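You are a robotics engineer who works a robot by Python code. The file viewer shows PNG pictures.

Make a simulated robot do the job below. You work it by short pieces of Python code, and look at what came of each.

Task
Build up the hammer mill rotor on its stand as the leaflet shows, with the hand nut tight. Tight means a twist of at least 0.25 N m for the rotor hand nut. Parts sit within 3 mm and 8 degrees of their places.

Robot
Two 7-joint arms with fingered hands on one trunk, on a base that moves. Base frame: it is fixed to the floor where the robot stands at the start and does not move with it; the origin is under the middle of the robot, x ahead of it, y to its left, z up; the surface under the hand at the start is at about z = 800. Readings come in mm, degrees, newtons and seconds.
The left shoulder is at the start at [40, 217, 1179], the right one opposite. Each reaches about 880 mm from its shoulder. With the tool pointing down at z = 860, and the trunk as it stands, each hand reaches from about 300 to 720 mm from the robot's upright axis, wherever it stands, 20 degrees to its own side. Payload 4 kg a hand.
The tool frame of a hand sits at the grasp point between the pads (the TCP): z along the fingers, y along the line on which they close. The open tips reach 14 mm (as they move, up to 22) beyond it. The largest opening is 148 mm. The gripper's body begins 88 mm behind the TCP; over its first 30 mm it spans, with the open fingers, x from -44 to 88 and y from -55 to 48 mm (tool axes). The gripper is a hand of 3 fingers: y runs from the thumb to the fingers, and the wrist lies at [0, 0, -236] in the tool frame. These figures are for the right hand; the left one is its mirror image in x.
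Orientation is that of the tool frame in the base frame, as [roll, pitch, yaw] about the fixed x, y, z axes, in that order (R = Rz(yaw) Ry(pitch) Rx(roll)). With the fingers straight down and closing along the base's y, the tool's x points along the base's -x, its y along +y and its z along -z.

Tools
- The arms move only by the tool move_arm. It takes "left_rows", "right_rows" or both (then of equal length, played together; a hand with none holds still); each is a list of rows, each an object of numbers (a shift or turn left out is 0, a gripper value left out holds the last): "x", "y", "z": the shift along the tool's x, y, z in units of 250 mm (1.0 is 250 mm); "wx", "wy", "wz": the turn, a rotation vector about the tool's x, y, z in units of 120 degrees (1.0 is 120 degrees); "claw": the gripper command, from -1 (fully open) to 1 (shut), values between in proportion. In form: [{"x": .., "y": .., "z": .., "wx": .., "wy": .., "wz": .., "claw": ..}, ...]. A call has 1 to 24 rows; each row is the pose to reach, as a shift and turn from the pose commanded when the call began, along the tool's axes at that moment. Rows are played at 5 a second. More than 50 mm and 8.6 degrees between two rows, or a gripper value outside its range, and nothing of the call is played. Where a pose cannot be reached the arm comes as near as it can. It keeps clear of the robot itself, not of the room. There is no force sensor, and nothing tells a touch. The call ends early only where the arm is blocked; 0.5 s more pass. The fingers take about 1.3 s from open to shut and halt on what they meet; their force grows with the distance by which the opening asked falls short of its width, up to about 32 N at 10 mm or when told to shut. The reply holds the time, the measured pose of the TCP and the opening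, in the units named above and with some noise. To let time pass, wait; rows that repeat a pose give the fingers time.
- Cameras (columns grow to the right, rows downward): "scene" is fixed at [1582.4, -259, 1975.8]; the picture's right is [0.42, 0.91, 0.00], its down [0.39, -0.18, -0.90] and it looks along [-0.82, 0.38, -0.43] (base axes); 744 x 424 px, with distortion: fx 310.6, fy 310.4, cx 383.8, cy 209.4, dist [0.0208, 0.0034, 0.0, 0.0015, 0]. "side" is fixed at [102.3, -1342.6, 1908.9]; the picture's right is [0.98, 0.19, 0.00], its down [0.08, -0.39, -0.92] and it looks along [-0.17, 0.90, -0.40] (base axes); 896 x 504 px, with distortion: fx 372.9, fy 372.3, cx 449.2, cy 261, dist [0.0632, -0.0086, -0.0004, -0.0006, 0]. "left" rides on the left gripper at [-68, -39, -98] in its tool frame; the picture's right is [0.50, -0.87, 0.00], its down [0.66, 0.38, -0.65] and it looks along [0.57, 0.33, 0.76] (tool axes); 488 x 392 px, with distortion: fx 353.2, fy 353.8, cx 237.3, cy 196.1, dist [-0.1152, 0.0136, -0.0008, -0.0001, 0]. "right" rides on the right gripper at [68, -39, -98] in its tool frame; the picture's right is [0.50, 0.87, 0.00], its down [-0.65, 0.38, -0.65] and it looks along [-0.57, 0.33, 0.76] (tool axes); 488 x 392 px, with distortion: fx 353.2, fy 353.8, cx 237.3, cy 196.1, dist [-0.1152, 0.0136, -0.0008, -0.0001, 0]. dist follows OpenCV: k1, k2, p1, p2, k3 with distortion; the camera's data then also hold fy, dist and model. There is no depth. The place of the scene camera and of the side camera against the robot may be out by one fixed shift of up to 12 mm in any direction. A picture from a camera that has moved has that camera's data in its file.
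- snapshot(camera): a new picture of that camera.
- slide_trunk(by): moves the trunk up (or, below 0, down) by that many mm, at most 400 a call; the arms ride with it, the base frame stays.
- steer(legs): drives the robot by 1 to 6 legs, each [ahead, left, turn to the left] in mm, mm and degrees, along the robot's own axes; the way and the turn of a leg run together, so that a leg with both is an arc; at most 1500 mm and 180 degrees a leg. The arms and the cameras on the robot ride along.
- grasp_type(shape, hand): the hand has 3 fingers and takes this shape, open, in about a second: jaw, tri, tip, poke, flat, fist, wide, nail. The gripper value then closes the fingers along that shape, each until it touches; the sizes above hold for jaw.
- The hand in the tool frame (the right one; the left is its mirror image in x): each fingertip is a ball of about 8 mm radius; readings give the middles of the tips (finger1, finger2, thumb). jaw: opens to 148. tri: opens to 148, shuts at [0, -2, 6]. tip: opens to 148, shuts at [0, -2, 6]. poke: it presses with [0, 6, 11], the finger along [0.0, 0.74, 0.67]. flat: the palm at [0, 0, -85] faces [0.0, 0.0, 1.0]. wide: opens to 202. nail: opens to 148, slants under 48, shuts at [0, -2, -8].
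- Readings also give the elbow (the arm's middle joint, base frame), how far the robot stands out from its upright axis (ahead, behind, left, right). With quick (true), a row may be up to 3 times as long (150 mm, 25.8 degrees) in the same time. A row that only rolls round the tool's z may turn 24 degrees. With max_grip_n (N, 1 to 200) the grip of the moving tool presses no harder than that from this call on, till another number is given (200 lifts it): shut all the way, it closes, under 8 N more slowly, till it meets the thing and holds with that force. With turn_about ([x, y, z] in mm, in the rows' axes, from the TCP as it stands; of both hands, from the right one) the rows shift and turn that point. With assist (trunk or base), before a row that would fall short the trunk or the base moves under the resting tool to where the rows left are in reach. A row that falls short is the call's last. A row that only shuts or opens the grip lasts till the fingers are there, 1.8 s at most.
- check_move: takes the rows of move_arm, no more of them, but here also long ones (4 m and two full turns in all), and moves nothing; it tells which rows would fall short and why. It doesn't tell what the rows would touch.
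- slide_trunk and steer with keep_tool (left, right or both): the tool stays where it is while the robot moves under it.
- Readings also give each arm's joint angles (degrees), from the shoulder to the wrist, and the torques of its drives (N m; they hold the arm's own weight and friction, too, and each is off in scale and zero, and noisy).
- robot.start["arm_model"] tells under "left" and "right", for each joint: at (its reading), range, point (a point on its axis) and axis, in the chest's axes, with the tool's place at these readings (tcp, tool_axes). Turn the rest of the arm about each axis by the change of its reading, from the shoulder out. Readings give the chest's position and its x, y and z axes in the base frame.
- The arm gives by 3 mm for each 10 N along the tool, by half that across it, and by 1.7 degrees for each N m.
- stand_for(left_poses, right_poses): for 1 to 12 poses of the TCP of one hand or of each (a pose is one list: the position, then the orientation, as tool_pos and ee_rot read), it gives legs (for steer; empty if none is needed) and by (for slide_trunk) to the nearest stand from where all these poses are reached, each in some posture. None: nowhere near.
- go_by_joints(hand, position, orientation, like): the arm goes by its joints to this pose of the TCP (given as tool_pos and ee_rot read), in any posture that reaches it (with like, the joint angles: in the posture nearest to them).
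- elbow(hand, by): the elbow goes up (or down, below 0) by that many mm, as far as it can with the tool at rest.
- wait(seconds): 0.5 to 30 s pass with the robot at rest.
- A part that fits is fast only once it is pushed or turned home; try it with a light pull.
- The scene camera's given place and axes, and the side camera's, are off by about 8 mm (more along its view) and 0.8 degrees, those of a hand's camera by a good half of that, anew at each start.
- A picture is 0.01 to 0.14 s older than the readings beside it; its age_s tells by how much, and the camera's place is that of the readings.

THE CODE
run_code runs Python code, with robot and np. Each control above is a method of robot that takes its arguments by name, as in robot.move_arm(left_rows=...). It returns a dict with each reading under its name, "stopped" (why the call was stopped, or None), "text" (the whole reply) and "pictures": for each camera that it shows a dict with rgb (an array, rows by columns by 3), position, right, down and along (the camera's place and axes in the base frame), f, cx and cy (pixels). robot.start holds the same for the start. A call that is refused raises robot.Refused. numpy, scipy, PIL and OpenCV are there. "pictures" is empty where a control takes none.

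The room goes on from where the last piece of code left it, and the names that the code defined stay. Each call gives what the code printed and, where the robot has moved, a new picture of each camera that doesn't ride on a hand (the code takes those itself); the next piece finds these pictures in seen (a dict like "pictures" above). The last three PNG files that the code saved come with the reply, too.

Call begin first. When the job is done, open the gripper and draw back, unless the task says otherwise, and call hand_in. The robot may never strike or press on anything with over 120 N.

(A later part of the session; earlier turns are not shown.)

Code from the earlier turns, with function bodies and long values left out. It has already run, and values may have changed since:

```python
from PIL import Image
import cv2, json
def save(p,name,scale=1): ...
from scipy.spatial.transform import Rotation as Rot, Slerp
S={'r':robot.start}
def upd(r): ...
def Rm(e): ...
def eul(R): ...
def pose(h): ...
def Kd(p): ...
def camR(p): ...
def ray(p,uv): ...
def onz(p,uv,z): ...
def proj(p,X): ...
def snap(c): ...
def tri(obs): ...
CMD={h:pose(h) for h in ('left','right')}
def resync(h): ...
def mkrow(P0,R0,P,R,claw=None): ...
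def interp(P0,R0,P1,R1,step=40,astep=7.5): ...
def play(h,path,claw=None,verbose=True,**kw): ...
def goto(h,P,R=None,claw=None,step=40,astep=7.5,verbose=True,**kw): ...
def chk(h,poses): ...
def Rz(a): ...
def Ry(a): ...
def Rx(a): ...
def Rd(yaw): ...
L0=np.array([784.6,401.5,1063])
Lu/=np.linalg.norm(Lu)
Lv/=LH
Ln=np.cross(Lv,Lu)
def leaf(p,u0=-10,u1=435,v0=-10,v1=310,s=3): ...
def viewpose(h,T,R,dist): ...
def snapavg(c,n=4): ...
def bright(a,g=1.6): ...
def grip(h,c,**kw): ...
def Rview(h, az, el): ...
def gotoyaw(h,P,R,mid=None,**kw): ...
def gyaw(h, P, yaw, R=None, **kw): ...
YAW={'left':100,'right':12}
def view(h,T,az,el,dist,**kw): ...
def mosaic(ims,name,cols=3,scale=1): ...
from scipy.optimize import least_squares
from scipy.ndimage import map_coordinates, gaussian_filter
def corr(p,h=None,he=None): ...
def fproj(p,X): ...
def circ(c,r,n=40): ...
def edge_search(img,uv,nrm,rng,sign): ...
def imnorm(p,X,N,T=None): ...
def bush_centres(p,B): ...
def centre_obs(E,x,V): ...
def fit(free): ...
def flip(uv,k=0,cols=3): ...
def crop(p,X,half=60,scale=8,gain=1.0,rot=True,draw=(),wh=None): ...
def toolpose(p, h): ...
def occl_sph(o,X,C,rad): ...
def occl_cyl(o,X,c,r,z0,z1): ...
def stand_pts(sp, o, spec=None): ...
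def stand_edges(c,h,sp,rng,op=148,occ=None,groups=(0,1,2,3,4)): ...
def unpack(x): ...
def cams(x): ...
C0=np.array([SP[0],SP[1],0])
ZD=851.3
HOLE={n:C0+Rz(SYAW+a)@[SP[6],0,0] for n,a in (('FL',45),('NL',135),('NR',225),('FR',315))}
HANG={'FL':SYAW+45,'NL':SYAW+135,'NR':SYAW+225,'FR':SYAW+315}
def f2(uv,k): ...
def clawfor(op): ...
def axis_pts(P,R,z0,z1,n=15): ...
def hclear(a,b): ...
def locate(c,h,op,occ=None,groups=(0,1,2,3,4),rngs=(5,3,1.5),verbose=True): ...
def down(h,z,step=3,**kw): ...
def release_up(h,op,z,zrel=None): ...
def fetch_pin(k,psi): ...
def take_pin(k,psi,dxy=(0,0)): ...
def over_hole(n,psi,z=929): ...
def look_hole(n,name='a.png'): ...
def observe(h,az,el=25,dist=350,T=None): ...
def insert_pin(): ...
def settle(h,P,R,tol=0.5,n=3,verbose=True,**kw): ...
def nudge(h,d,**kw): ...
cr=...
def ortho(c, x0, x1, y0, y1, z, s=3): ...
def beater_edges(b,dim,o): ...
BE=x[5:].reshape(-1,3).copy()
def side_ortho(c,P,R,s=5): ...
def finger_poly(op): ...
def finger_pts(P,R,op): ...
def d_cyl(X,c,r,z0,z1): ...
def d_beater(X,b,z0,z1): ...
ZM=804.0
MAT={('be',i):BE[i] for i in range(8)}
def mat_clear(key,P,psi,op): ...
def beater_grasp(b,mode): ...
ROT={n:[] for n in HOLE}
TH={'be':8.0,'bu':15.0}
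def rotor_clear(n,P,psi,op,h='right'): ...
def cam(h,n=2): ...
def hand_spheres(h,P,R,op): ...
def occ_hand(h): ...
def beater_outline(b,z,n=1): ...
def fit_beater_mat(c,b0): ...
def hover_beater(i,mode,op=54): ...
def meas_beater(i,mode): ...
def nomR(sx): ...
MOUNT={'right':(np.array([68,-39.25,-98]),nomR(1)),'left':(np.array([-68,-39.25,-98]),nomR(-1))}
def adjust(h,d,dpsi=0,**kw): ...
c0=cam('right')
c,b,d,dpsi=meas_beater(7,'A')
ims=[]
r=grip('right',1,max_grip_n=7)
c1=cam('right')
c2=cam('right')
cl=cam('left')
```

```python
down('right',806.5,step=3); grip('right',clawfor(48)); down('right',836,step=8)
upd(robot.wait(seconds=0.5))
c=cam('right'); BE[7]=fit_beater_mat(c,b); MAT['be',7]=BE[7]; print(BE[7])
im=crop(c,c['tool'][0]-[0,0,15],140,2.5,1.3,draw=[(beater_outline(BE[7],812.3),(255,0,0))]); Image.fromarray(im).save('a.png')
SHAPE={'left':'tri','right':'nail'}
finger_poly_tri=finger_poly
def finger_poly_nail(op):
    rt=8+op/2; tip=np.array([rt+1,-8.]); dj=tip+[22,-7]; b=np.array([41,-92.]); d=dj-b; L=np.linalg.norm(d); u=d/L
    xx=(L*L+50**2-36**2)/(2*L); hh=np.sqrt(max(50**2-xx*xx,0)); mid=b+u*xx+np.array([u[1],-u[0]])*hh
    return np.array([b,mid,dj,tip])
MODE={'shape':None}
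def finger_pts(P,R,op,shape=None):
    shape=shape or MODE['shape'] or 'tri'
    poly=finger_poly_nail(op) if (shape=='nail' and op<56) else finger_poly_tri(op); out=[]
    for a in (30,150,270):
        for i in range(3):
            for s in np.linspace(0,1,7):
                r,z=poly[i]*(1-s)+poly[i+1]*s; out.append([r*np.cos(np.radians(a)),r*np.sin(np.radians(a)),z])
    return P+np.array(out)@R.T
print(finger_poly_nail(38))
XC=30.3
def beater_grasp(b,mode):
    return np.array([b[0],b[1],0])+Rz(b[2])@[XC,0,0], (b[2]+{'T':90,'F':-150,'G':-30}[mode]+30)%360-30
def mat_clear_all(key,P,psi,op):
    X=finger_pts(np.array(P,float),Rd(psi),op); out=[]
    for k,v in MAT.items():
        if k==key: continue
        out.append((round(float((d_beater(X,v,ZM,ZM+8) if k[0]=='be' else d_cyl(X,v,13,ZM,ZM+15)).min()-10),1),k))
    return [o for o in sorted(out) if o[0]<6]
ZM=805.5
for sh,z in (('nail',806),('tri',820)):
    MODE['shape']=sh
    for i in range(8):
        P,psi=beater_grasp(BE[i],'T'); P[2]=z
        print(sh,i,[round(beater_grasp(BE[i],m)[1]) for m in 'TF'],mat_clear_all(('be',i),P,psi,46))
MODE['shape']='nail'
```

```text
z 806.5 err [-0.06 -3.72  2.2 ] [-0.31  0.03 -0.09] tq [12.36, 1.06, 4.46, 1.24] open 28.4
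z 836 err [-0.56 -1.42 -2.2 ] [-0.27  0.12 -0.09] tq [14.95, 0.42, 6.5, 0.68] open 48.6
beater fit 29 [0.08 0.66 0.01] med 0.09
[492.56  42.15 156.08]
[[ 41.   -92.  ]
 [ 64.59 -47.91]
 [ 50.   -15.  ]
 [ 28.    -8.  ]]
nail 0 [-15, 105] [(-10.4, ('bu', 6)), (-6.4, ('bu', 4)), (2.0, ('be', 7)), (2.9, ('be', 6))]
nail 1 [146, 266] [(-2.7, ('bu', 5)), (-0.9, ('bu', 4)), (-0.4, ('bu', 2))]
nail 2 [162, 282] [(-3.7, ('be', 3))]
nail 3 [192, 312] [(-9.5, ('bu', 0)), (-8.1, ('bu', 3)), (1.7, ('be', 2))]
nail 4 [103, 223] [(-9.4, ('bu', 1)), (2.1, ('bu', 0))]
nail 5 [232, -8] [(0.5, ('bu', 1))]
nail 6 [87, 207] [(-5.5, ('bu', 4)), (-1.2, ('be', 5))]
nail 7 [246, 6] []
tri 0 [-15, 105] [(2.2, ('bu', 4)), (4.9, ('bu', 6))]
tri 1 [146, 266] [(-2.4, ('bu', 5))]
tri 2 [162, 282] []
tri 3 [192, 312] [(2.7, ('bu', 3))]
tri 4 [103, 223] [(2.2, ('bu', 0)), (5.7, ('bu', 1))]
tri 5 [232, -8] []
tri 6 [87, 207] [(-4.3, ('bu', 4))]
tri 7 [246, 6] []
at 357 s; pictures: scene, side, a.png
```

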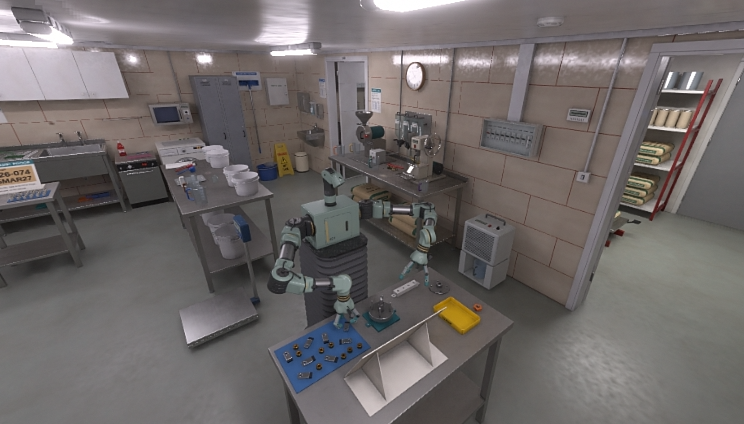

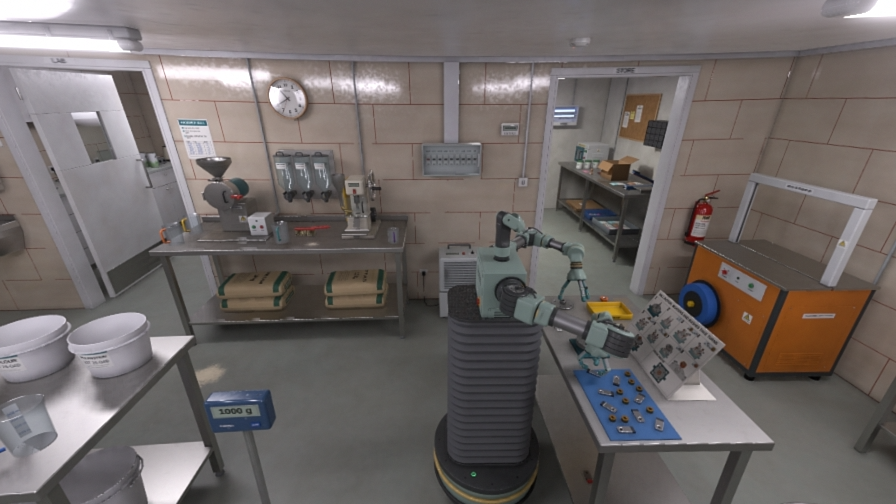

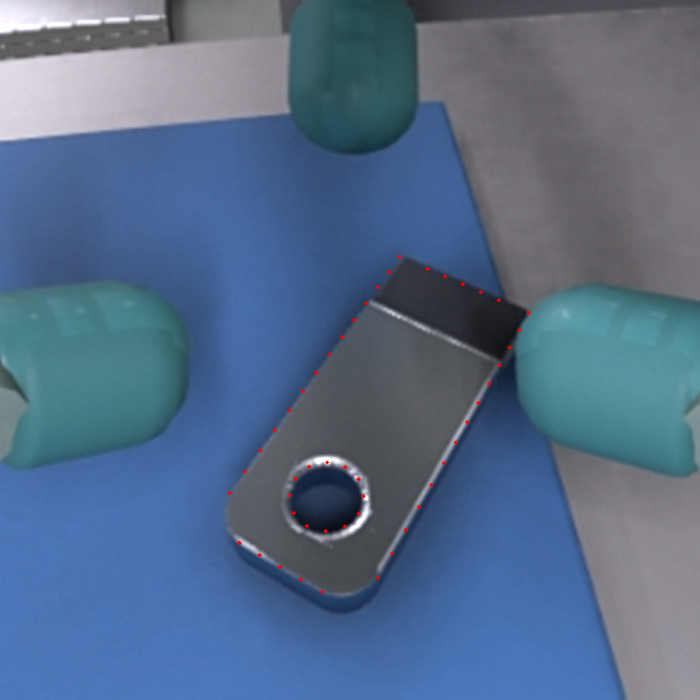

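```python
P,psi=beater_grasp(BE[7],'T'); P[2]=836
gyaw('right',P,psi); upd(robot.wait(seconds=0.5))
c,b,d,dpsi=meas_beater(7,'T'); adjust('right',d,dpsi)
def touch_down(h,zs,thr=1.6,verbose=True):
    # step down until the shoulder torque shows a touch
    base=[]
    for z in zs:
        P,R=CMD[h]; r=goto(h,[P[0],P[1],z],step=6,verbose=False); t=r[h+'_joint torques']; ez=pose(h)[0][2]-z
        if verbose: print('z',z,'ez',round(ez,1),t[:4])
    return ez
touch_down('right',(818,810,807,805.5,804.5))
c0=cam('right')
r=grip('right',1,max_grip_n=7); print(r['right_opening'],r['right_fingertips'],r['right_tool_pos'],r['right_joint torques'])
c1=cam('right')
down('right',817,step=4); print(S['r']['right_fingertips'])
c2=cam('right'); cl=cam('left')
mosaic([crop(q,[237,180],140,2.5,1.3) for q in (c0,c1,c2)]+[crop(cl,[470,40,820],50,7,1.3)],'a.png',2)
```

```text
right at [465.2  52.1 835.6] [179.9   0.1  65.8] err [ 0.34 -2.33 -0.4 ] [-0.13 -0.05 -0.28] open 48.6 q [  94.   31. -123.  115. -121.   72.  -78.]
beater fit 24 [-0.9  -1.14  0.05] med 0.11
shift [-2.41  1.2   0.  ] turn 0.2334002466531615
z 818 ez -0.6 [14.67, -1.19, 5.43, 0.0]
z 810 ez 0.4 [14.24, -1.17, 4.89, 0.81]
z 807 ez 1.2 [15.22, -0.41, 5.22, -0.16]
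z 805.5 ez 0.7 [14.07, -0.35, 4.64, 0.64]
z 804.5 ez 1.3 [13.45, -0.29, 4.84, 0.36]
33.3 [[19.9, 11.6, -8.1], [-20.5, 12.0, -8.0], [-0.3, -23.0, -9.2]] [463.1, 54.8, 805.8] [13.81, -0.93, 3.86, 0.66, 0.08, 0.2, -0.16]
z 817 err [ 0.64 -1.83 -0.7 ] [-0.22 -0.01 -0.41] tq [15.99, -0.37, 5.47, 0.61] open 27.0
[[19.1, 9.8, -8.1], [-17.9, 9.6, -7.5], [0.3, -22.1, -8.6]]
at 367 s; pictures: scene, side, a.png
```

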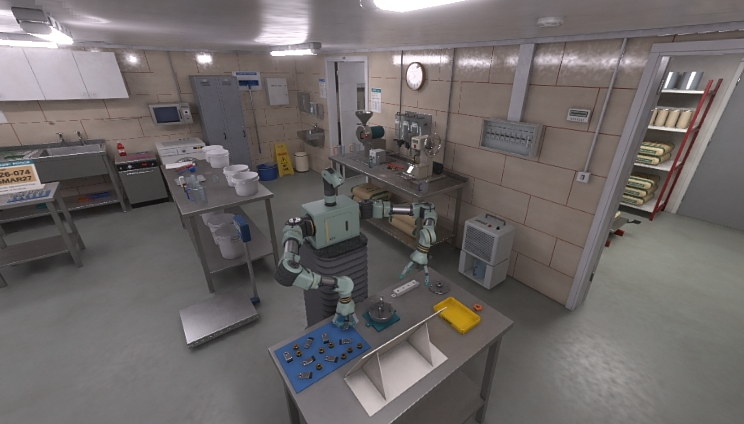

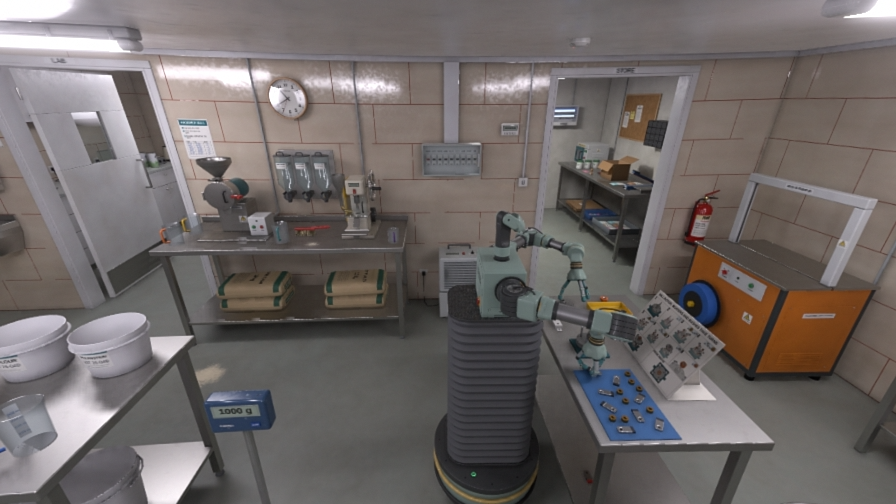

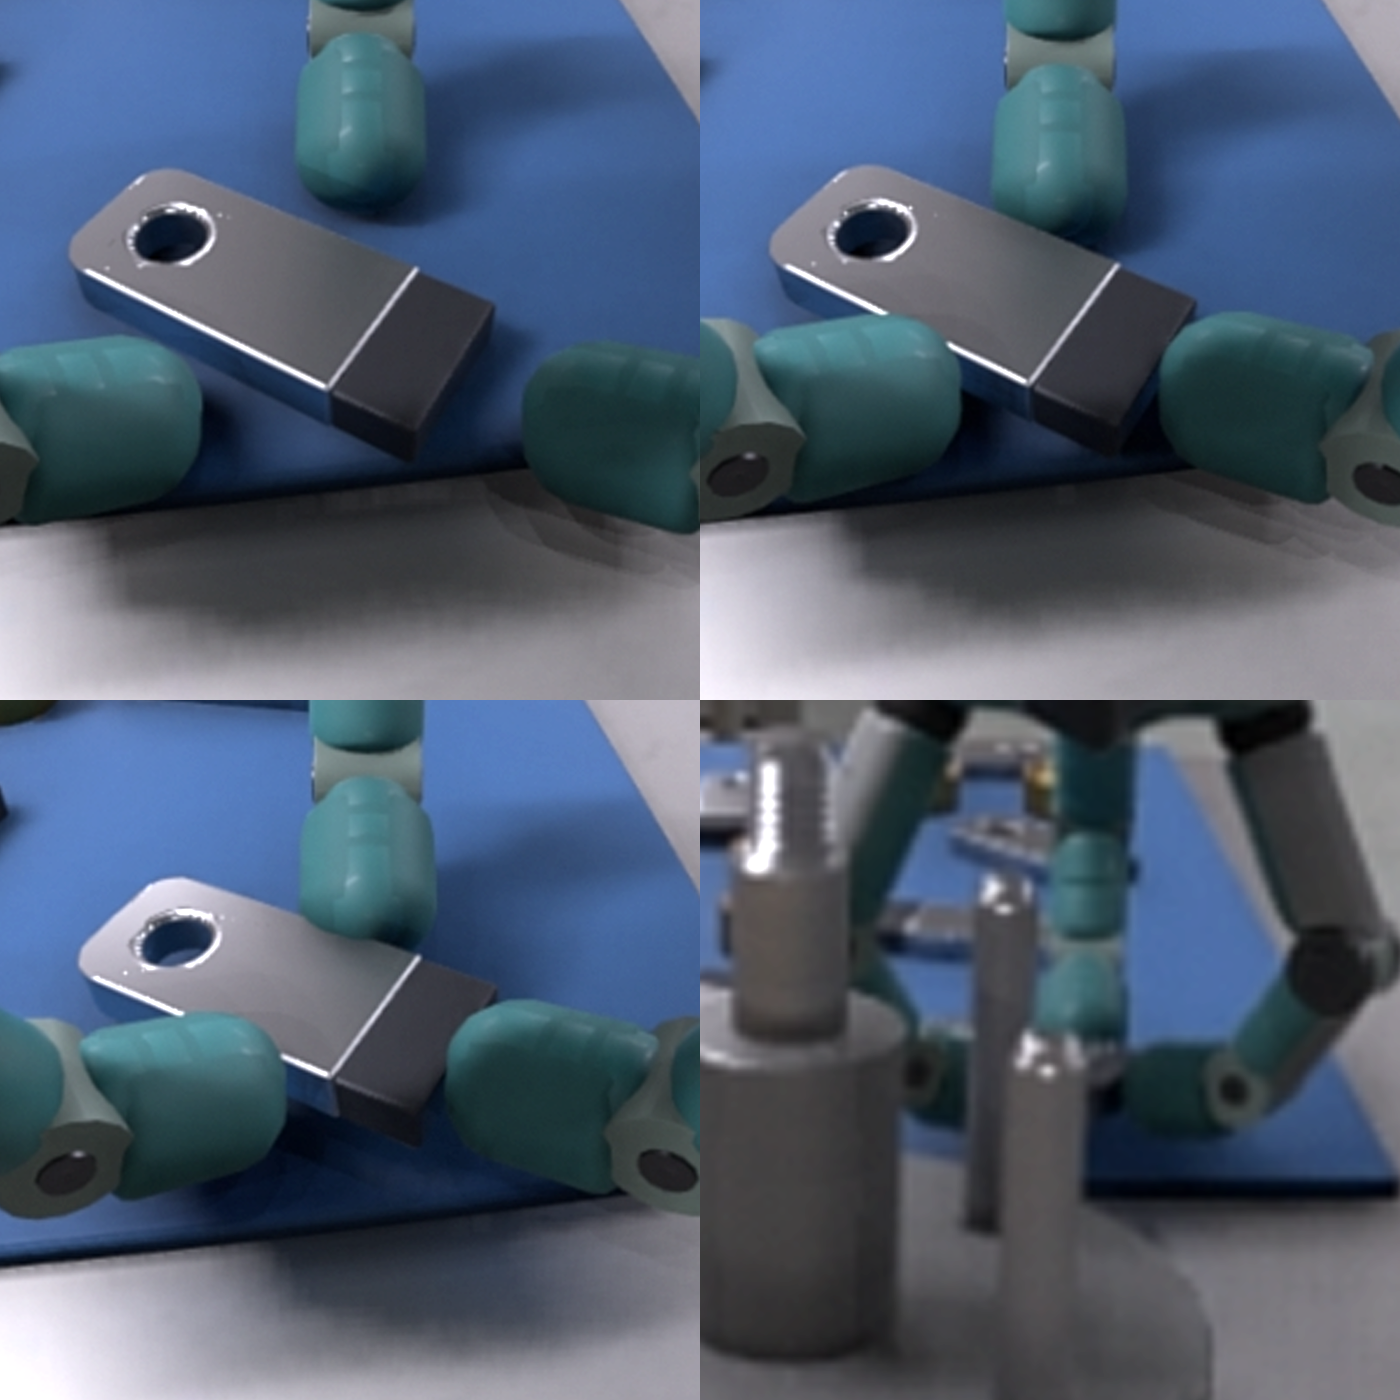

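```python
def beater_model():
    pts=[];N=[]
    for s in (1,-1):
        for x in np.linspace(-5,45,21): pts.append((x,s*12.6,0)); N.append((0,s,0))
    for y in np.linspace(-10,10,9): pts.append((46.6,y,0)); N.append((1,0,0))
    for y in np.linspace(-10,10,9): pts.append((34.7,y,0)); N.append((1,0,0))
    for y in np.linspace(-5.5,5.5,6): pts.append((-12.6,y,0)); N.append((-1,0,0))
    for s in (1,-1):
        for a in np.radians([105,120,135,150,165]): n=np.array([np.cos(a),s*np.sin(a),0]); pts.append(np.array([-6.6,s*6.6,0])+6*n); N.append(n)
    for a in np.arange(20)*np.pi/10: n=np.array([np.cos(a),np.sin(a),0]); pts.append(n*5.4+[0,0,-1.2]); N.append(n)
    return np.array(pts,float),np.array(N,float)
BM,BN=beater_model()
def fit_held(c,x0,rngs=(7,4,2.5,1.5),prior=(.15,.15,.3,.12,.12,.1)):
    # x: hole centre on the top face (base frame), roll, pitch, yaw of the beater
    x=np.array(x0,float); a=c['rgb'].astype(float); o=c['position']
    lum=gaussian_filter(a.mean(2),0.8); chb=gaussian_filter(a[...,2]-a[...,0],0.8); teal=cv2.dilate(((a[...,1]-a[...,0]>14)&(a[...,2]-a[...,1]<14)).astype(np.uint8),np.ones((7,7)))
    for rng in rngs:
        Q=Rm(x[3:]); X=x[:3]+BM@Q.T; N=BN@Q.T; T=np.cross(Q[:,2],N); uv,n=imnorm(c,X,N,T)
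        e1,g1=edge_search(lum,uv,n,rng,0); e2,g2=edge_search(chb,uv,n,rng,0)
        use2=g2>0.6*g1; e=np.where(use2[:,None],e2,e1); g=np.maximum(g1,g2)
        ui=np.clip(uv.round().astype(int),0,[487,391]); ok=(g>2.5)&(teal[ui[:,1],ui[:,0]]==0)
        s=least_squares(lambda x:np.r_[np.sum((fproj(c,x[:3]+BM@Rm(x[3:]).T)-e)*n,1)[ok],(x-x0)*prior],x,loss='soft_l1',f_scale=0.6); x=s.x
    X=x[:3]+BM@Rm(x[3:]).T
    Pt,Rt=c['tool']; loc=Rt.T@(x[:3]-Pt)
    print('held',ok.sum(),x,'in tool',loc,'med',np.median(np.abs(s.fun)).round(2)); return x,X[ok]
def held_guess(c,mode,dz=6.5):
    Pt,Rt=c['tool']; psi=eul(Rt)[2]+180; th=psi-{'T':90,'F':-150,'G':-30}[mode]
    return np.r_[Pt-Rz(th)@[XC,0,0]+[0,0,dz],0,0,th]
ims=[]
for q in (c0,c1,c2):
    x,X=fit_held(q,held_guess(q,'T'))
for k in range(2):
    r=upd(robot.wait(seconds=3)); print(r['right_opening'],r['right_fingertips'])
    c=cam('right'); x,X=fit_held(c,held_guess(c,'T',5)); ims.append(crop(c,[237,180],140,2.5,1.3,draw=[(X,(255,0,0))]))
mosaic(ims,'a.png',2)
```

```text
held 96 [492.08  40.45 813.5   -1.44   0.69 156.48] in tool [ 0.7  31.53 -7.6 ] med 0.27
held 78 [492.16  40.1  813.35  -1.27   0.79 156.52] in tool [ 0.1  31.76 -7.84] med 0.37
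held 74 [493.56  39.3  821.93  -0.52  -4.01 156.65] in tool [-0.9  32.17 -5.  ] med 0.35
26.9 [[19.4, 9.3, -9.3], [-17.9, 9.6, -7.5], [0.4, -21.4, -8.4]]
held 53 [493.29  40.17 823.37   2.27  -2.3  152.17] in tool [-0.41 31.89 -6.05] med 0.62
27.1 [[19.6, 10.1, -8.8], [-18.9, 10.2, -9.0], [-0.1, -20.9, -8.6]]
held 55 [493.24  39.5  823.21   1.91  -3.52 150.83] in tool [-1.04 32.13 -5.88] med 0.53
at 373 s; pictures: scene, side, a.png
```

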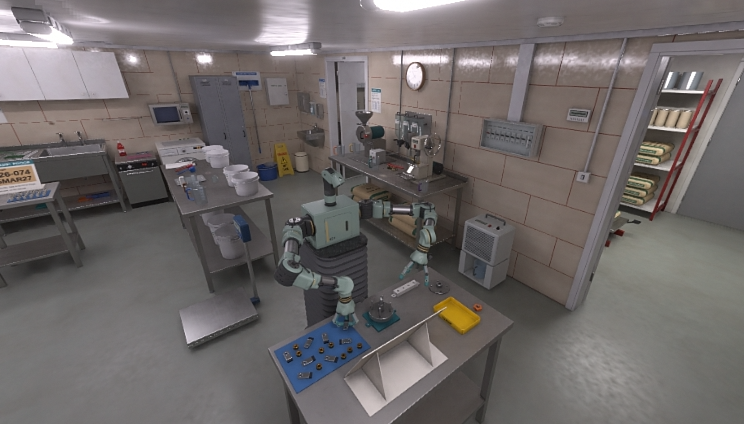

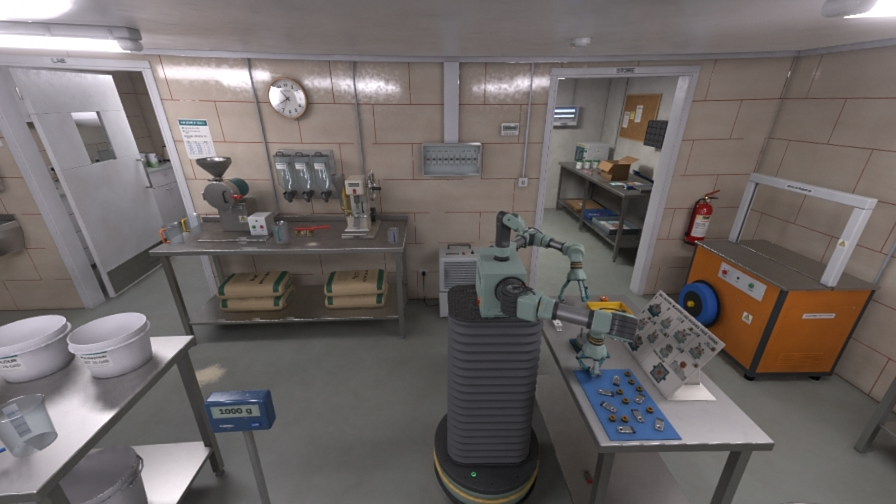

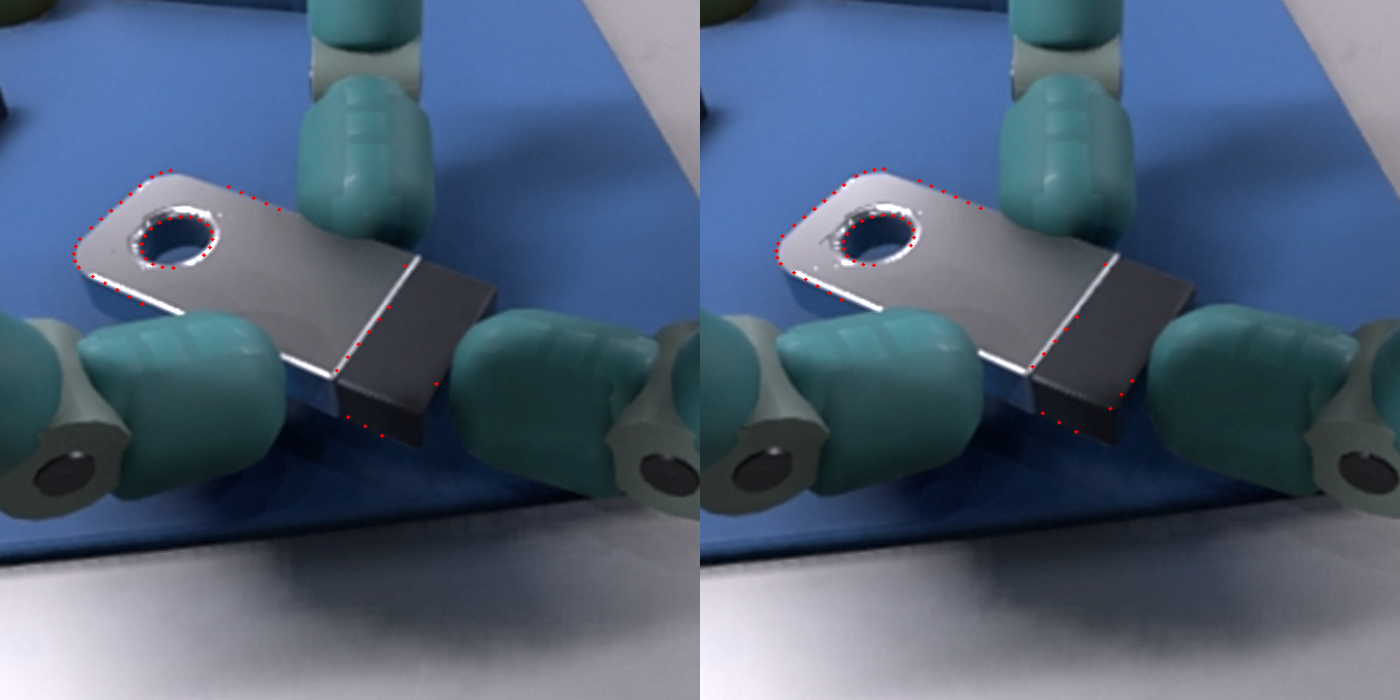

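```python
def fit_held(c,x0,rngs=(6,4,2.5,1.5),prior=(.15,.15,.3,.15,.15,.15),verbose=True):
    x0=np.array(x0,float); x=x0.copy(); a=c['rgb'].astype(float); o=c['position']
    lum=gaussian_filter(a.mean(2),0.8); chb=gaussian_filter(a[...,2]-a[...,0],0.8); teal=cv2.dilate(((a[...,1]-a[...,0]>14)&(a[...,2]-a[...,1]<14)).astype(np.uint8),np.ones((7,7)))
    Q=Rm(x[3:]); facing=np.sum((o-(x[:3]+BM@Q.T))*(BN@Q.T),1)>0
    M=BM.copy(); dark=(M[:,0]>35)&facing; M[dark,2]=-7.7
    for rng in rngs:
        Q=Rm(x[3:]); X=x[:3]+M@Q.T; N=BN@Q.T; T=np.cross(Q[:,2],N); uv,n=imnorm(c,X,N,T)
        e1,g1=edge_search(lum,uv,n,rng,0); e2,g2=edge_search(chb,uv,n,rng,0)
        use2=g2>0.6*g1; e=np.where(use2[:,None],e2,e1); g=np.maximum(g1,g2)
        ui=np.clip(uv.round().astype(int),0,[487,391]); ok=(g>2.0)&(teal[ui[:,1],ui[:,0]]==0)
        s=least_squares(lambda x:np.r_[np.sum((fproj(c,x[:3]+M@Rm(x[3:]).T)-e)*n,1)[ok],(x-x0)*prior],x,loss='soft_l1',f_scale=0.6); x=s.x
    X=x[:3]+M@Rm(x[3:]).T
    Pt,Rt=c['tool']; loc=Rt.T@(x[:3]-Pt)
    if verbose: print('held',ok.sum(),x,'in tool',loc,'med',np.median(np.abs(s.fun)).round(2))
    return x,X[ok]
def to_tool(c,x):
    Pt,Rt=c['tool']; return Rt.T@(x[:3]-Pt),Rt.T@Rm(x[3:])
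def from_tool(tool,g):
    Pt,Rt=tool; return np.r_[Pt+Rt@g[0],eul(Rt@g[1])]
x,X=fit_held(c2,held_guess(c2,'T',5)); g=to_tool(c2,x)
c=cam('right'); x,X=fit_held(c,from_tool(c['tool'],g)); G=to_tool(c,x)
def leaf_clear(sp_):
    L=sp_[:,:3]-L0; u=L@Lu; v=L@Lv; w=L@Ln
    return (np.sqrt(np.maximum(np.maximum(-u,u-423),0)**2+np.maximum(np.maximum(-v,v-300),0)**2+w**2)-sp_[:,3]).min()
OBS_OP=90
def choose_obs(n,P,psi,op,ztop=975,h='left',el=20,show=False):
    oh='right' if h=='left' else 'left'; sh=MODE['shape']
    hs=np.vstack([hand_spheres(oh,np.array([P[0],P[1],z]),Rd(psi),op) for z in (860,920,ztop)])
    F=finger_pts(np.array([P[0],P[1],918.]),Rd(psi),op); tgt=np.array([HOLE[n]+[0,0,z] for z in (903,908,913)]); best=[]
    MODE['shape']='tri'
    for az in (range(245,341,5) if h=='left' else range(50,150,5)):
        for dist in range(280,460,15):
            R=Rview(h,az,el); Po=viewpose(h,HOLE[n]+[0,0,905],R,dist); s_=hand_spheres(h,Po,R,OBS_OP)
            cl_=hclear(s_,hs); lc=leaf_clear(s_); o=Po+R@MOUNT[h][0]
            rc=(d_cyl(s_[:,:3],C0,100,800,940)-s_[:,3]).min()
            if cl_>35 and lc>30 and rc>20 and np.hypot(Po[0]-27,Po[1]-109)>340:
                oc=occl_sph(o,tgt,F,13).sum()+occl_cyl(o,tgt,C0,12,850,940).sum()
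                best.append((dist+60*oc+0.3*abs(az-284),az,dist,int(oc),round(cl_),round(lc))); break
    MODE['shape']=sh
    best.sort()
    if show: print(best[:4])
    return best[0]
n='NL'; Pn,psi=beater_grasp([*HOLE[n][:2],HANG[n]],'T'); print(Pn,psi,rotor_clear(n,Pn+[0,0,ZD+2],psi,44))
ob=choose_obs(n,Pn+Rz(HANG[n])@[12,0,0],psi,34,show=True)
```

```text
held 74 [493.65  39.06 821.66  -0.33  -3.75 156.99] in tool [-1.09 32.35 -4.72] med 0.43
held 73 [493.66  38.71 822.39  -0.28  -3.29 156.41] in tool [-1.59 32.82 -5.05] med 0.32
[416.78 272.09   0.  ] 239.04049428807195 [(np.float64(20.7), 'shaft'), (np.float64(30.4), 'pinFL'), (np.float64(30.4), 'pinNR')]
[(np.float64(306.7), 245, 295, 0, 38, 132), (np.float64(349.3), 315, 340, 0, 44, 357), (np.float64(365.2), 250, 295, 1, 37, 145), (np.float64(438.7), 255, 310, 2, 36, 162)]
at 373 s; pictures: none, as the robot has not moved
```

```python
def set_obs(n,ob,h='left',el=20):
    R=Rview(h,ob[1],el); Po=viewpose(h,HOLE[n]+[0,0,905],R,ob[2])
    gyaw(h,Po,ob[1]-(150 if h=='left' else 30),R,claw=clawfor(OBS_OP),verbose=True)
set_obs('NL',(0,315,340))
ZP=908.3
def pin_model(n,dxy=(0,0)):
    c0=HOLE[n]+[dxy[0],dxy[1],0]
    return np.vstack([circ(c0+[0,0,ZP],2.7,10)[0],circ(c0+[0,0,ZP-5],4.75,14)[0]])
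def occ_pins(o,X):
    m=np.zeros(len(X),bool)
    for n in HOLE:
        m|=occl_cyl(o,X,HOLE[n],7,ZD,910); z=ZD
        for k in ROT[n]:
            if k=='bu': m|=occl_cyl(o,X,HOLE[n],15,z-1,z+16)
            else:
                for s in (0,12,24,36): m|=occl_cyl(o,X,HOLE[n]+Rz(HANG[n])@[s,0,0],18,z-2,z+10)
            z+=TH[k]
    return m
def loc(h,extra=None):
    c=cam(h); oh='left' if h=='right' else 'right'; sh=MODE['shape']
    MODE['shape']=SHAPE[oh]; f=occ_hand(oh); MODE['shape']=SHAPE[h]
    occ=lambda o,X: f(o,X)|occ_pins(o,X)|(False if extra is None else occl_sph(o,X,extra,17))
    cc=locate(c,h,c['op'],occ,groups=(0,1,3,4)); MODE['shape']=sh
    # the tool pose that goes with the located camera
    dR=camR(cc)@camR(c).T; Pt,Rt=c['tool']; cc['tool']=(cc['position']+dR@(Pt-c['position']),dR@Rt); cc['raw']=c
    return cc
P,R=CMD['right']; goto('right',[P[0],P[1],860],step=10,verbose=False); goto('right',[P[0],P[1],975],step=25,verbose=False)
Pw=Pn+Rz(HANG[n])@[22,0,0]
gyaw('right',Pw+[0,0,975],psi,step=30); goto('right',Pw+[0,0,920],step=15); upd(robot.wait(seconds=0.5))
def held_spheres(G):
    x=from_tool(pose('right'),G); return x[:3]+np.array([[s,0,-4] for s in (0,12,24,36)])@Rm(x[3:]).T
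cr=loc('right',held_spheres(G)); cl=loc('left',held_spheres(G))
x,X=fit_held(cr,from_tool(cr['tool'],G))
mosaic([crop(cr,HOLE[n]+[0,0,ZP],140,2.5,1.3,draw=[(X,(255,0,0)),(cr['used'],(0,255,0)),(pin_model(n),(255,255,0))]),crop(cl,HOLE[n]+[0,0,ZP],70,5,1.3,draw=[(x[:3]+BM@Rm(x[3:]).T,(255,0,0)),(cl['used'],(0,255,0)),(pin_model(n),(255,255,0))])],'a.png',2)
```

```text
STOPPED None err [14.21  4.52 -2.74] [ 0.25  0.24 -3.09]
time_s: 374.7
left_tool_pos: [313.4, 405.0, 971.2]
left_ee_rot: [164.6, -24.7, -14.7]
left_opening: 85.1
left_shape: tri
left_fingertips: [[-42.4, 23.7, 6.4], [41.5, 23.4, 6.5], [-0.4, -52.8, 5.6]]
left_joint angles: [79.9, 78.1, -85.6, 144.4, -118.6, 70.2, 107.6]
left_joint torques: [8.33, 3.52, 4.51, -0.14, 0.04, -0.24, -0.09]
left_elbow: [46.2, 695.3, 1187.3]
left hand out of reach, approached as far as the arm can: row 5 (row 5: joint 4 at its end (1 is at the shoulder); short by 14.0 mm and 3.0 degrees)
right_tool_pos: [463.3, 54.3, 816.5]
right_ee_rot: [179.9, 0.2, 65.9]
right_opening: 27.1
right_shape: nail
right_fingertips: [[19.5, 8.1, -8.9], [-17.0, 9.0, -8.5], [-0.1, -20.9, -8.6]]
right_joint angles: [92.0, 30.6, -123.6, 113.9, -122.4, 70.4, -76.8]
right_joint torques: [15.94, -0.5, 5.68, 1.33, -0.02, 0.15, -0.18]
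right_elbow: [465.5, -186.6, 1199.9]
left joints allow a turn about the tool's z of: [280.0, -60.0]
trunk travel left (down, up): [-376.0, 130.0]
robot x, y, heading: [26.6, 108.6, 12.2]
stands out: [487.0, 276.0, 633.0, 455.0]
chest position: [30.7, 112.2, 1204.8]
chest axes: [[0.9776, 0.2105, -0.0041], [-0.2105, 0.9776, -0.0009], [0.0038, 0.0018, 1.0]]
Traceback (most recent call last):
  File "code50", line 5, in <module>
    set_obs('NL',(0,315,340))
    ~~~~~~~^^^^^^^^^^^^^^^^^^
  File "code50", line 4, in set_obs
    gyaw(h,Po,ob[1]-(150 if h=='left' else 30),R,claw=clawfor(OBS_OP),verbose=True)
    ~~~~^^^^^^^^^^^^^^^^^^^^^^^^^^^^^^^^^^^^^^^^^^^^^^^^^^^^^^^^^^^^^^^^^^^^^^^^^^^
  File "code12", line 15, in gyaw
    return play(h,path,**kw)
  File "code4", line 23, in play
    print('STOPPED',r['stopped'],'err',e,ea); print(r['text']); resync(h); raise RuntimeError('stopped')
                                                                           ^^^^^^^^^^^^^^^^^^^^^^^^^^^^^
RuntimeError: stopped
at 375 s; pictures: scene, side
```

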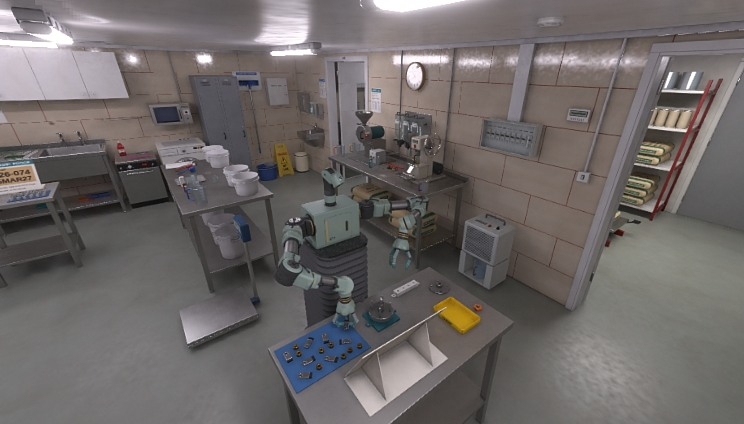

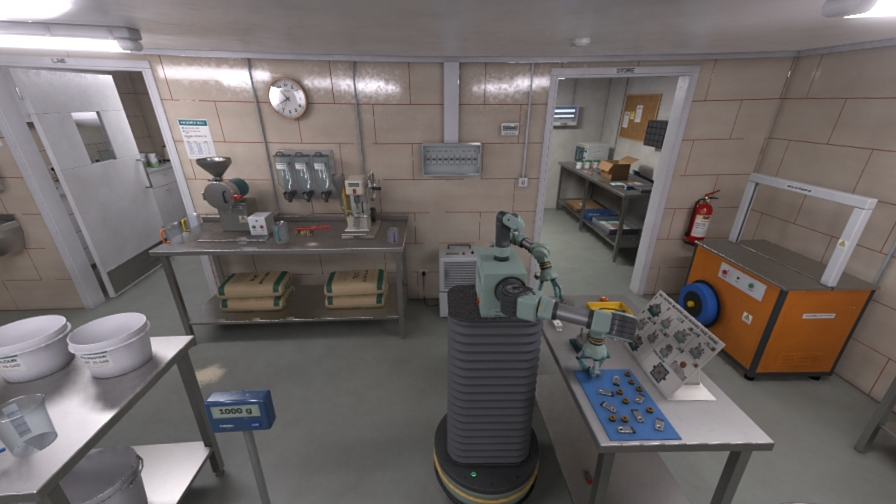

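```python
YAW['left']=163
gyaw('left',[430,470,1000],130,verbose=False)
set_obs('NL',(0,245,305))
ZP=908.3
def pin_model(n,dxy=(0,0)):
    c0=HOLE[n]+[dxy[0],dxy[1],0]
    return np.vstack([circ(c0+[0,0,ZP],2.7,10)[0],circ(c0+[0,0,ZP-5],4.75,14)[0]])
def occ_pins(o,X):
    m=np.zeros(len(X),bool)
    for n in HOLE:
        m|=occl_cyl(o,X,HOLE[n],7,ZD,910); z=ZD
        for k in ROT[n]:
            if k=='bu': m|=occl_cyl(o,X,HOLE[n],15,z-1,z+16)
            else:
                for s in (0,12,24,36): m|=occl_cyl(o,X,HOLE[n]+Rz(HANG[n])@[s,0,0],18,z-2,z+10)
            z+=TH[k]
    return m
def occ_hand(h):
    P,R=pose(h); F=finger_pts(P,R,S['r'][h+'_opening'],SHAPE[h])
    return lambda o,X: occl_sph(o,X,F,14)
def loc(h,extra=None):
    c=cam(h); oh='left' if h=='right' else 'right'; sh=MODE['shape']
    f=occ_hand(oh); MODE['shape']=SHAPE[h]
    occ=lambda o,X: f(o,X)|occ_pins(o,X)|(False if extra is None else occl_sph(o,X,extra,17))
    cc=locate(c,h,c['op'],occ,groups=(0,1,3,4)); MODE['shape']=sh
    dR=camR(cc)@camR(c).T; Pt,Rt=c['tool']; cc['tool']=(cc['position']+dR@(Pt-c['position']),dR@Rt); cc['raw']=c
    return cc
P,R=CMD['right']; goto('right',[P[0],P[1],860],step=10,verbose=False); goto('right',[P[0],P[1],975],step=25,verbose=False)
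Pw=Pn+Rz(HANG[n])@[22,0,0]
gyaw('right',Pw+[0,0,975],psi,step=30); goto('right',Pw+[0,0,920],step=15); upd(robot.wait(seconds=0.5))
def held_spheres(G):
    x=from_tool(pose('right'),G); return x[:3]+np.array([[s,0,-4] for s in (0,12,24,36)])@Rm(x[3:]).T
cr=loc('right',held_spheres(G)); cl=loc('left',held_spheres(G))
x,X=fit_held(cr,from_tool(cr['tool'],G))
mosaic([crop(cr,HOLE[n]+[0,0,ZP],140,2.5,1.3,draw=[(X,(255,0,0)),(cr['used'],(0,255,0)),(pin_model(n),(255,255,0))]),crop(cl,HOLE[n]+[0,0,ZP],70,5,1.3,draw=[(x[:3]+BM@Rm(x[3:]).T,(255,0,0)),(cl['used'],(0,255,0)),(pin_model(n),(255,255,0))])],'a.png',2)
```

```text
left at [513.6 411.9 960.2] [164.4 -25.3 -81.5] err [-1.45  1.05 -1.78] [-0.3  -0.06  0.02] open 89.7 q [ 90.  36. -97.  68. -91. 105. -11.]
right at [398.2 280.5 973.9] [180.    0.2  58.7] err [ 0.29 -2.9  -1.1 ] [-0.17  0.1  -0.34] open 26.5 q [ 105.   -1. -106.   99. -102.   85.  -65.]
right at [401.1 281.7 916.9] [180.    0.2  58.7] err [ 3.19 -1.7  -3.1 ] [-0.17  0.1  -0.34] open 27.1 q [  99.   -2. -110.   98. -106.   81.  -62.]
locate right 64 [-1.89 -1.49  0.54  0.44  0.17  0.28] med 0.2
locate left 73 [-1.01 -0.21  0.24  0.1  -0.01  0.01] med 0.19
held 50 [427.64 265.77 921.14  -3.77  -7.66 151.49] in tool [ 0.71 32.85 -4.09] med 0.34
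at 388 s; pictures: scene, side, a.png
```

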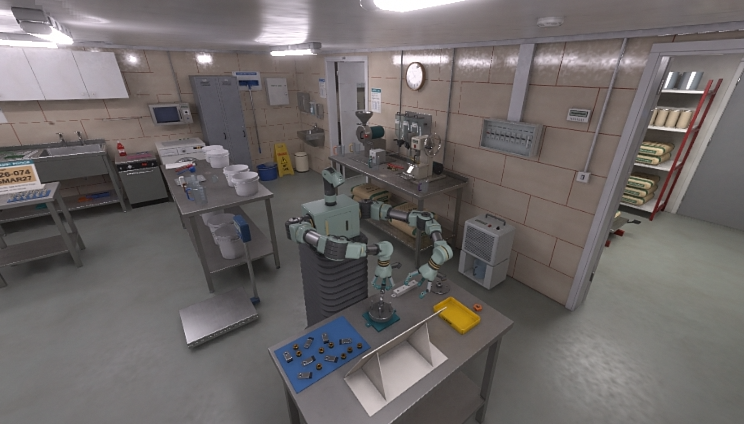

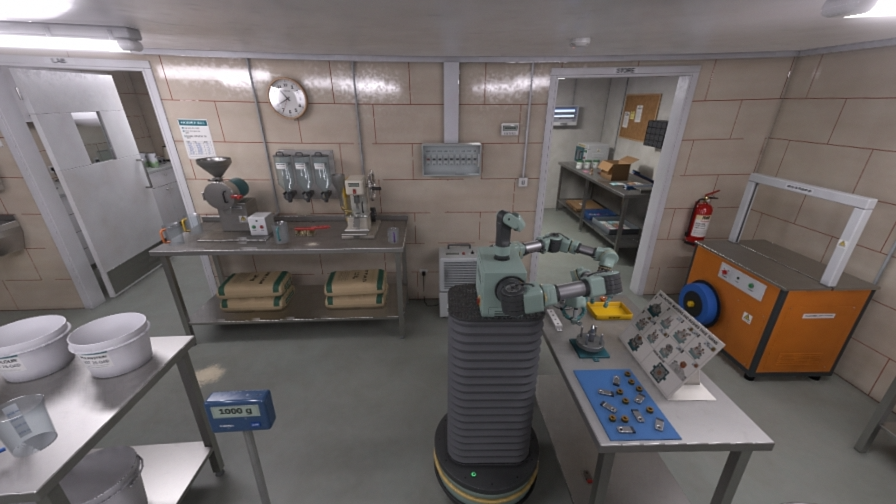

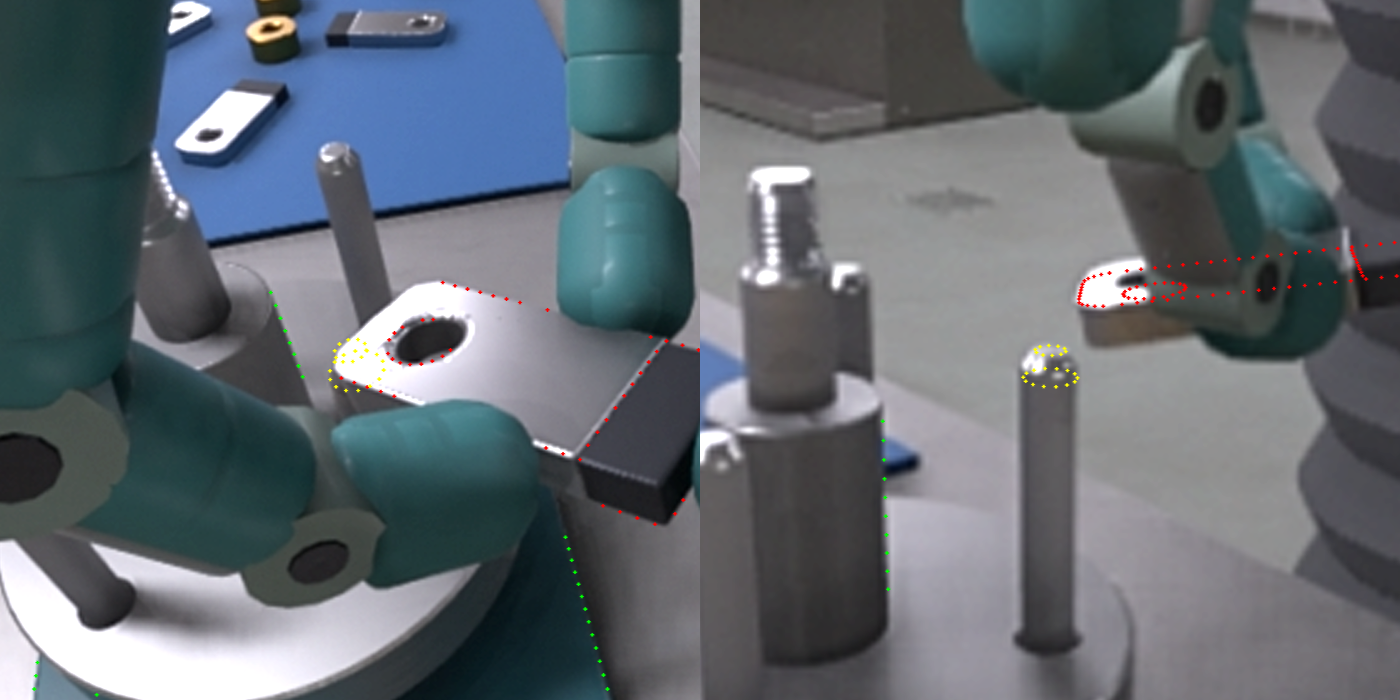

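```python
def move_held(cr,x,Xdes,Rdes,k=1.0,h='right',step=8):
    Pt,Rt=cr['tool']; rv=Rot.from_matrix(Rdes@Rm(x[3:]).T).as_rotvec(); rv[:2]*=k; dR=Rot.from_rotvec(rv).as_matrix()
    P,R=CMD[h]; Pn_=P+(np.array(Xdes)+dR@(Pt-x[:3])-Pt); YAW[h]+=np.degrees(rv[2])
    print('move',Pn_-P,np.degrees(rv))
    return goto(h,Pn_,dR@R,step=step,astep=3,verbose=False)
def look_beater(n,name='a.png'):
    global G
    upd(robot.wait(seconds=0.5))
    cr=loc('right',held_spheres(G)); cl=loc('left',held_spheres(G))
    x,X=fit_held(cr,from_tool(cr['tool'],G)); G=to_tool(cr,x)
    T=np.r_[HOLE[n][:2],min(x[2],ZP)]
    print('hole - pin',x[:3]-HOLE[n]-[0,0,ZP],'yaw err',(x[5]-HANG[n]+180)%360-180)
    mosaic([crop(cr,T,100,3.5,1.3,draw=[(X,(255,0,0)),(cr['used'],(0,255,0)),(pin_model(n),(255,255,0))]),crop(cl,T,58.34,6,1.3,draw=[(x[:3]+BM[::2]@Rm(x[3:]).T,(255,0,0)),(cl['used'],(0,255,0)),(pin_model(n),(255,255,0))])],name,2)
    return cr,cl,x
G=to_tool(cr,x)
move_held(cr,x,HOLE[n]+[0,0,ZP+13],Rz(HANG[n]),0.9)
cr,cl,x=look_beater(n)
```

```text
move [16.23 -8.88 -3.79] [-6.36 -4.3  -2.2 ]
locate right 37 [-0.02 -1.56  0.74 -0.02  0.02 -0.  ] med 0.2
locate left 73 [-0.82 -0.48  0.44  0.07 -0.03  0.02] med 0.17
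held 63 [443.73 252.91 921.01   2.95  -2.05 148.87] in tool [-0.39 33.45 -1.6 ] med 0.32
hole - pin [ 0.96 -3.59 12.71] yaw err -0.1688208318809643
at 390 s; pictures: scene, side, a.png
```

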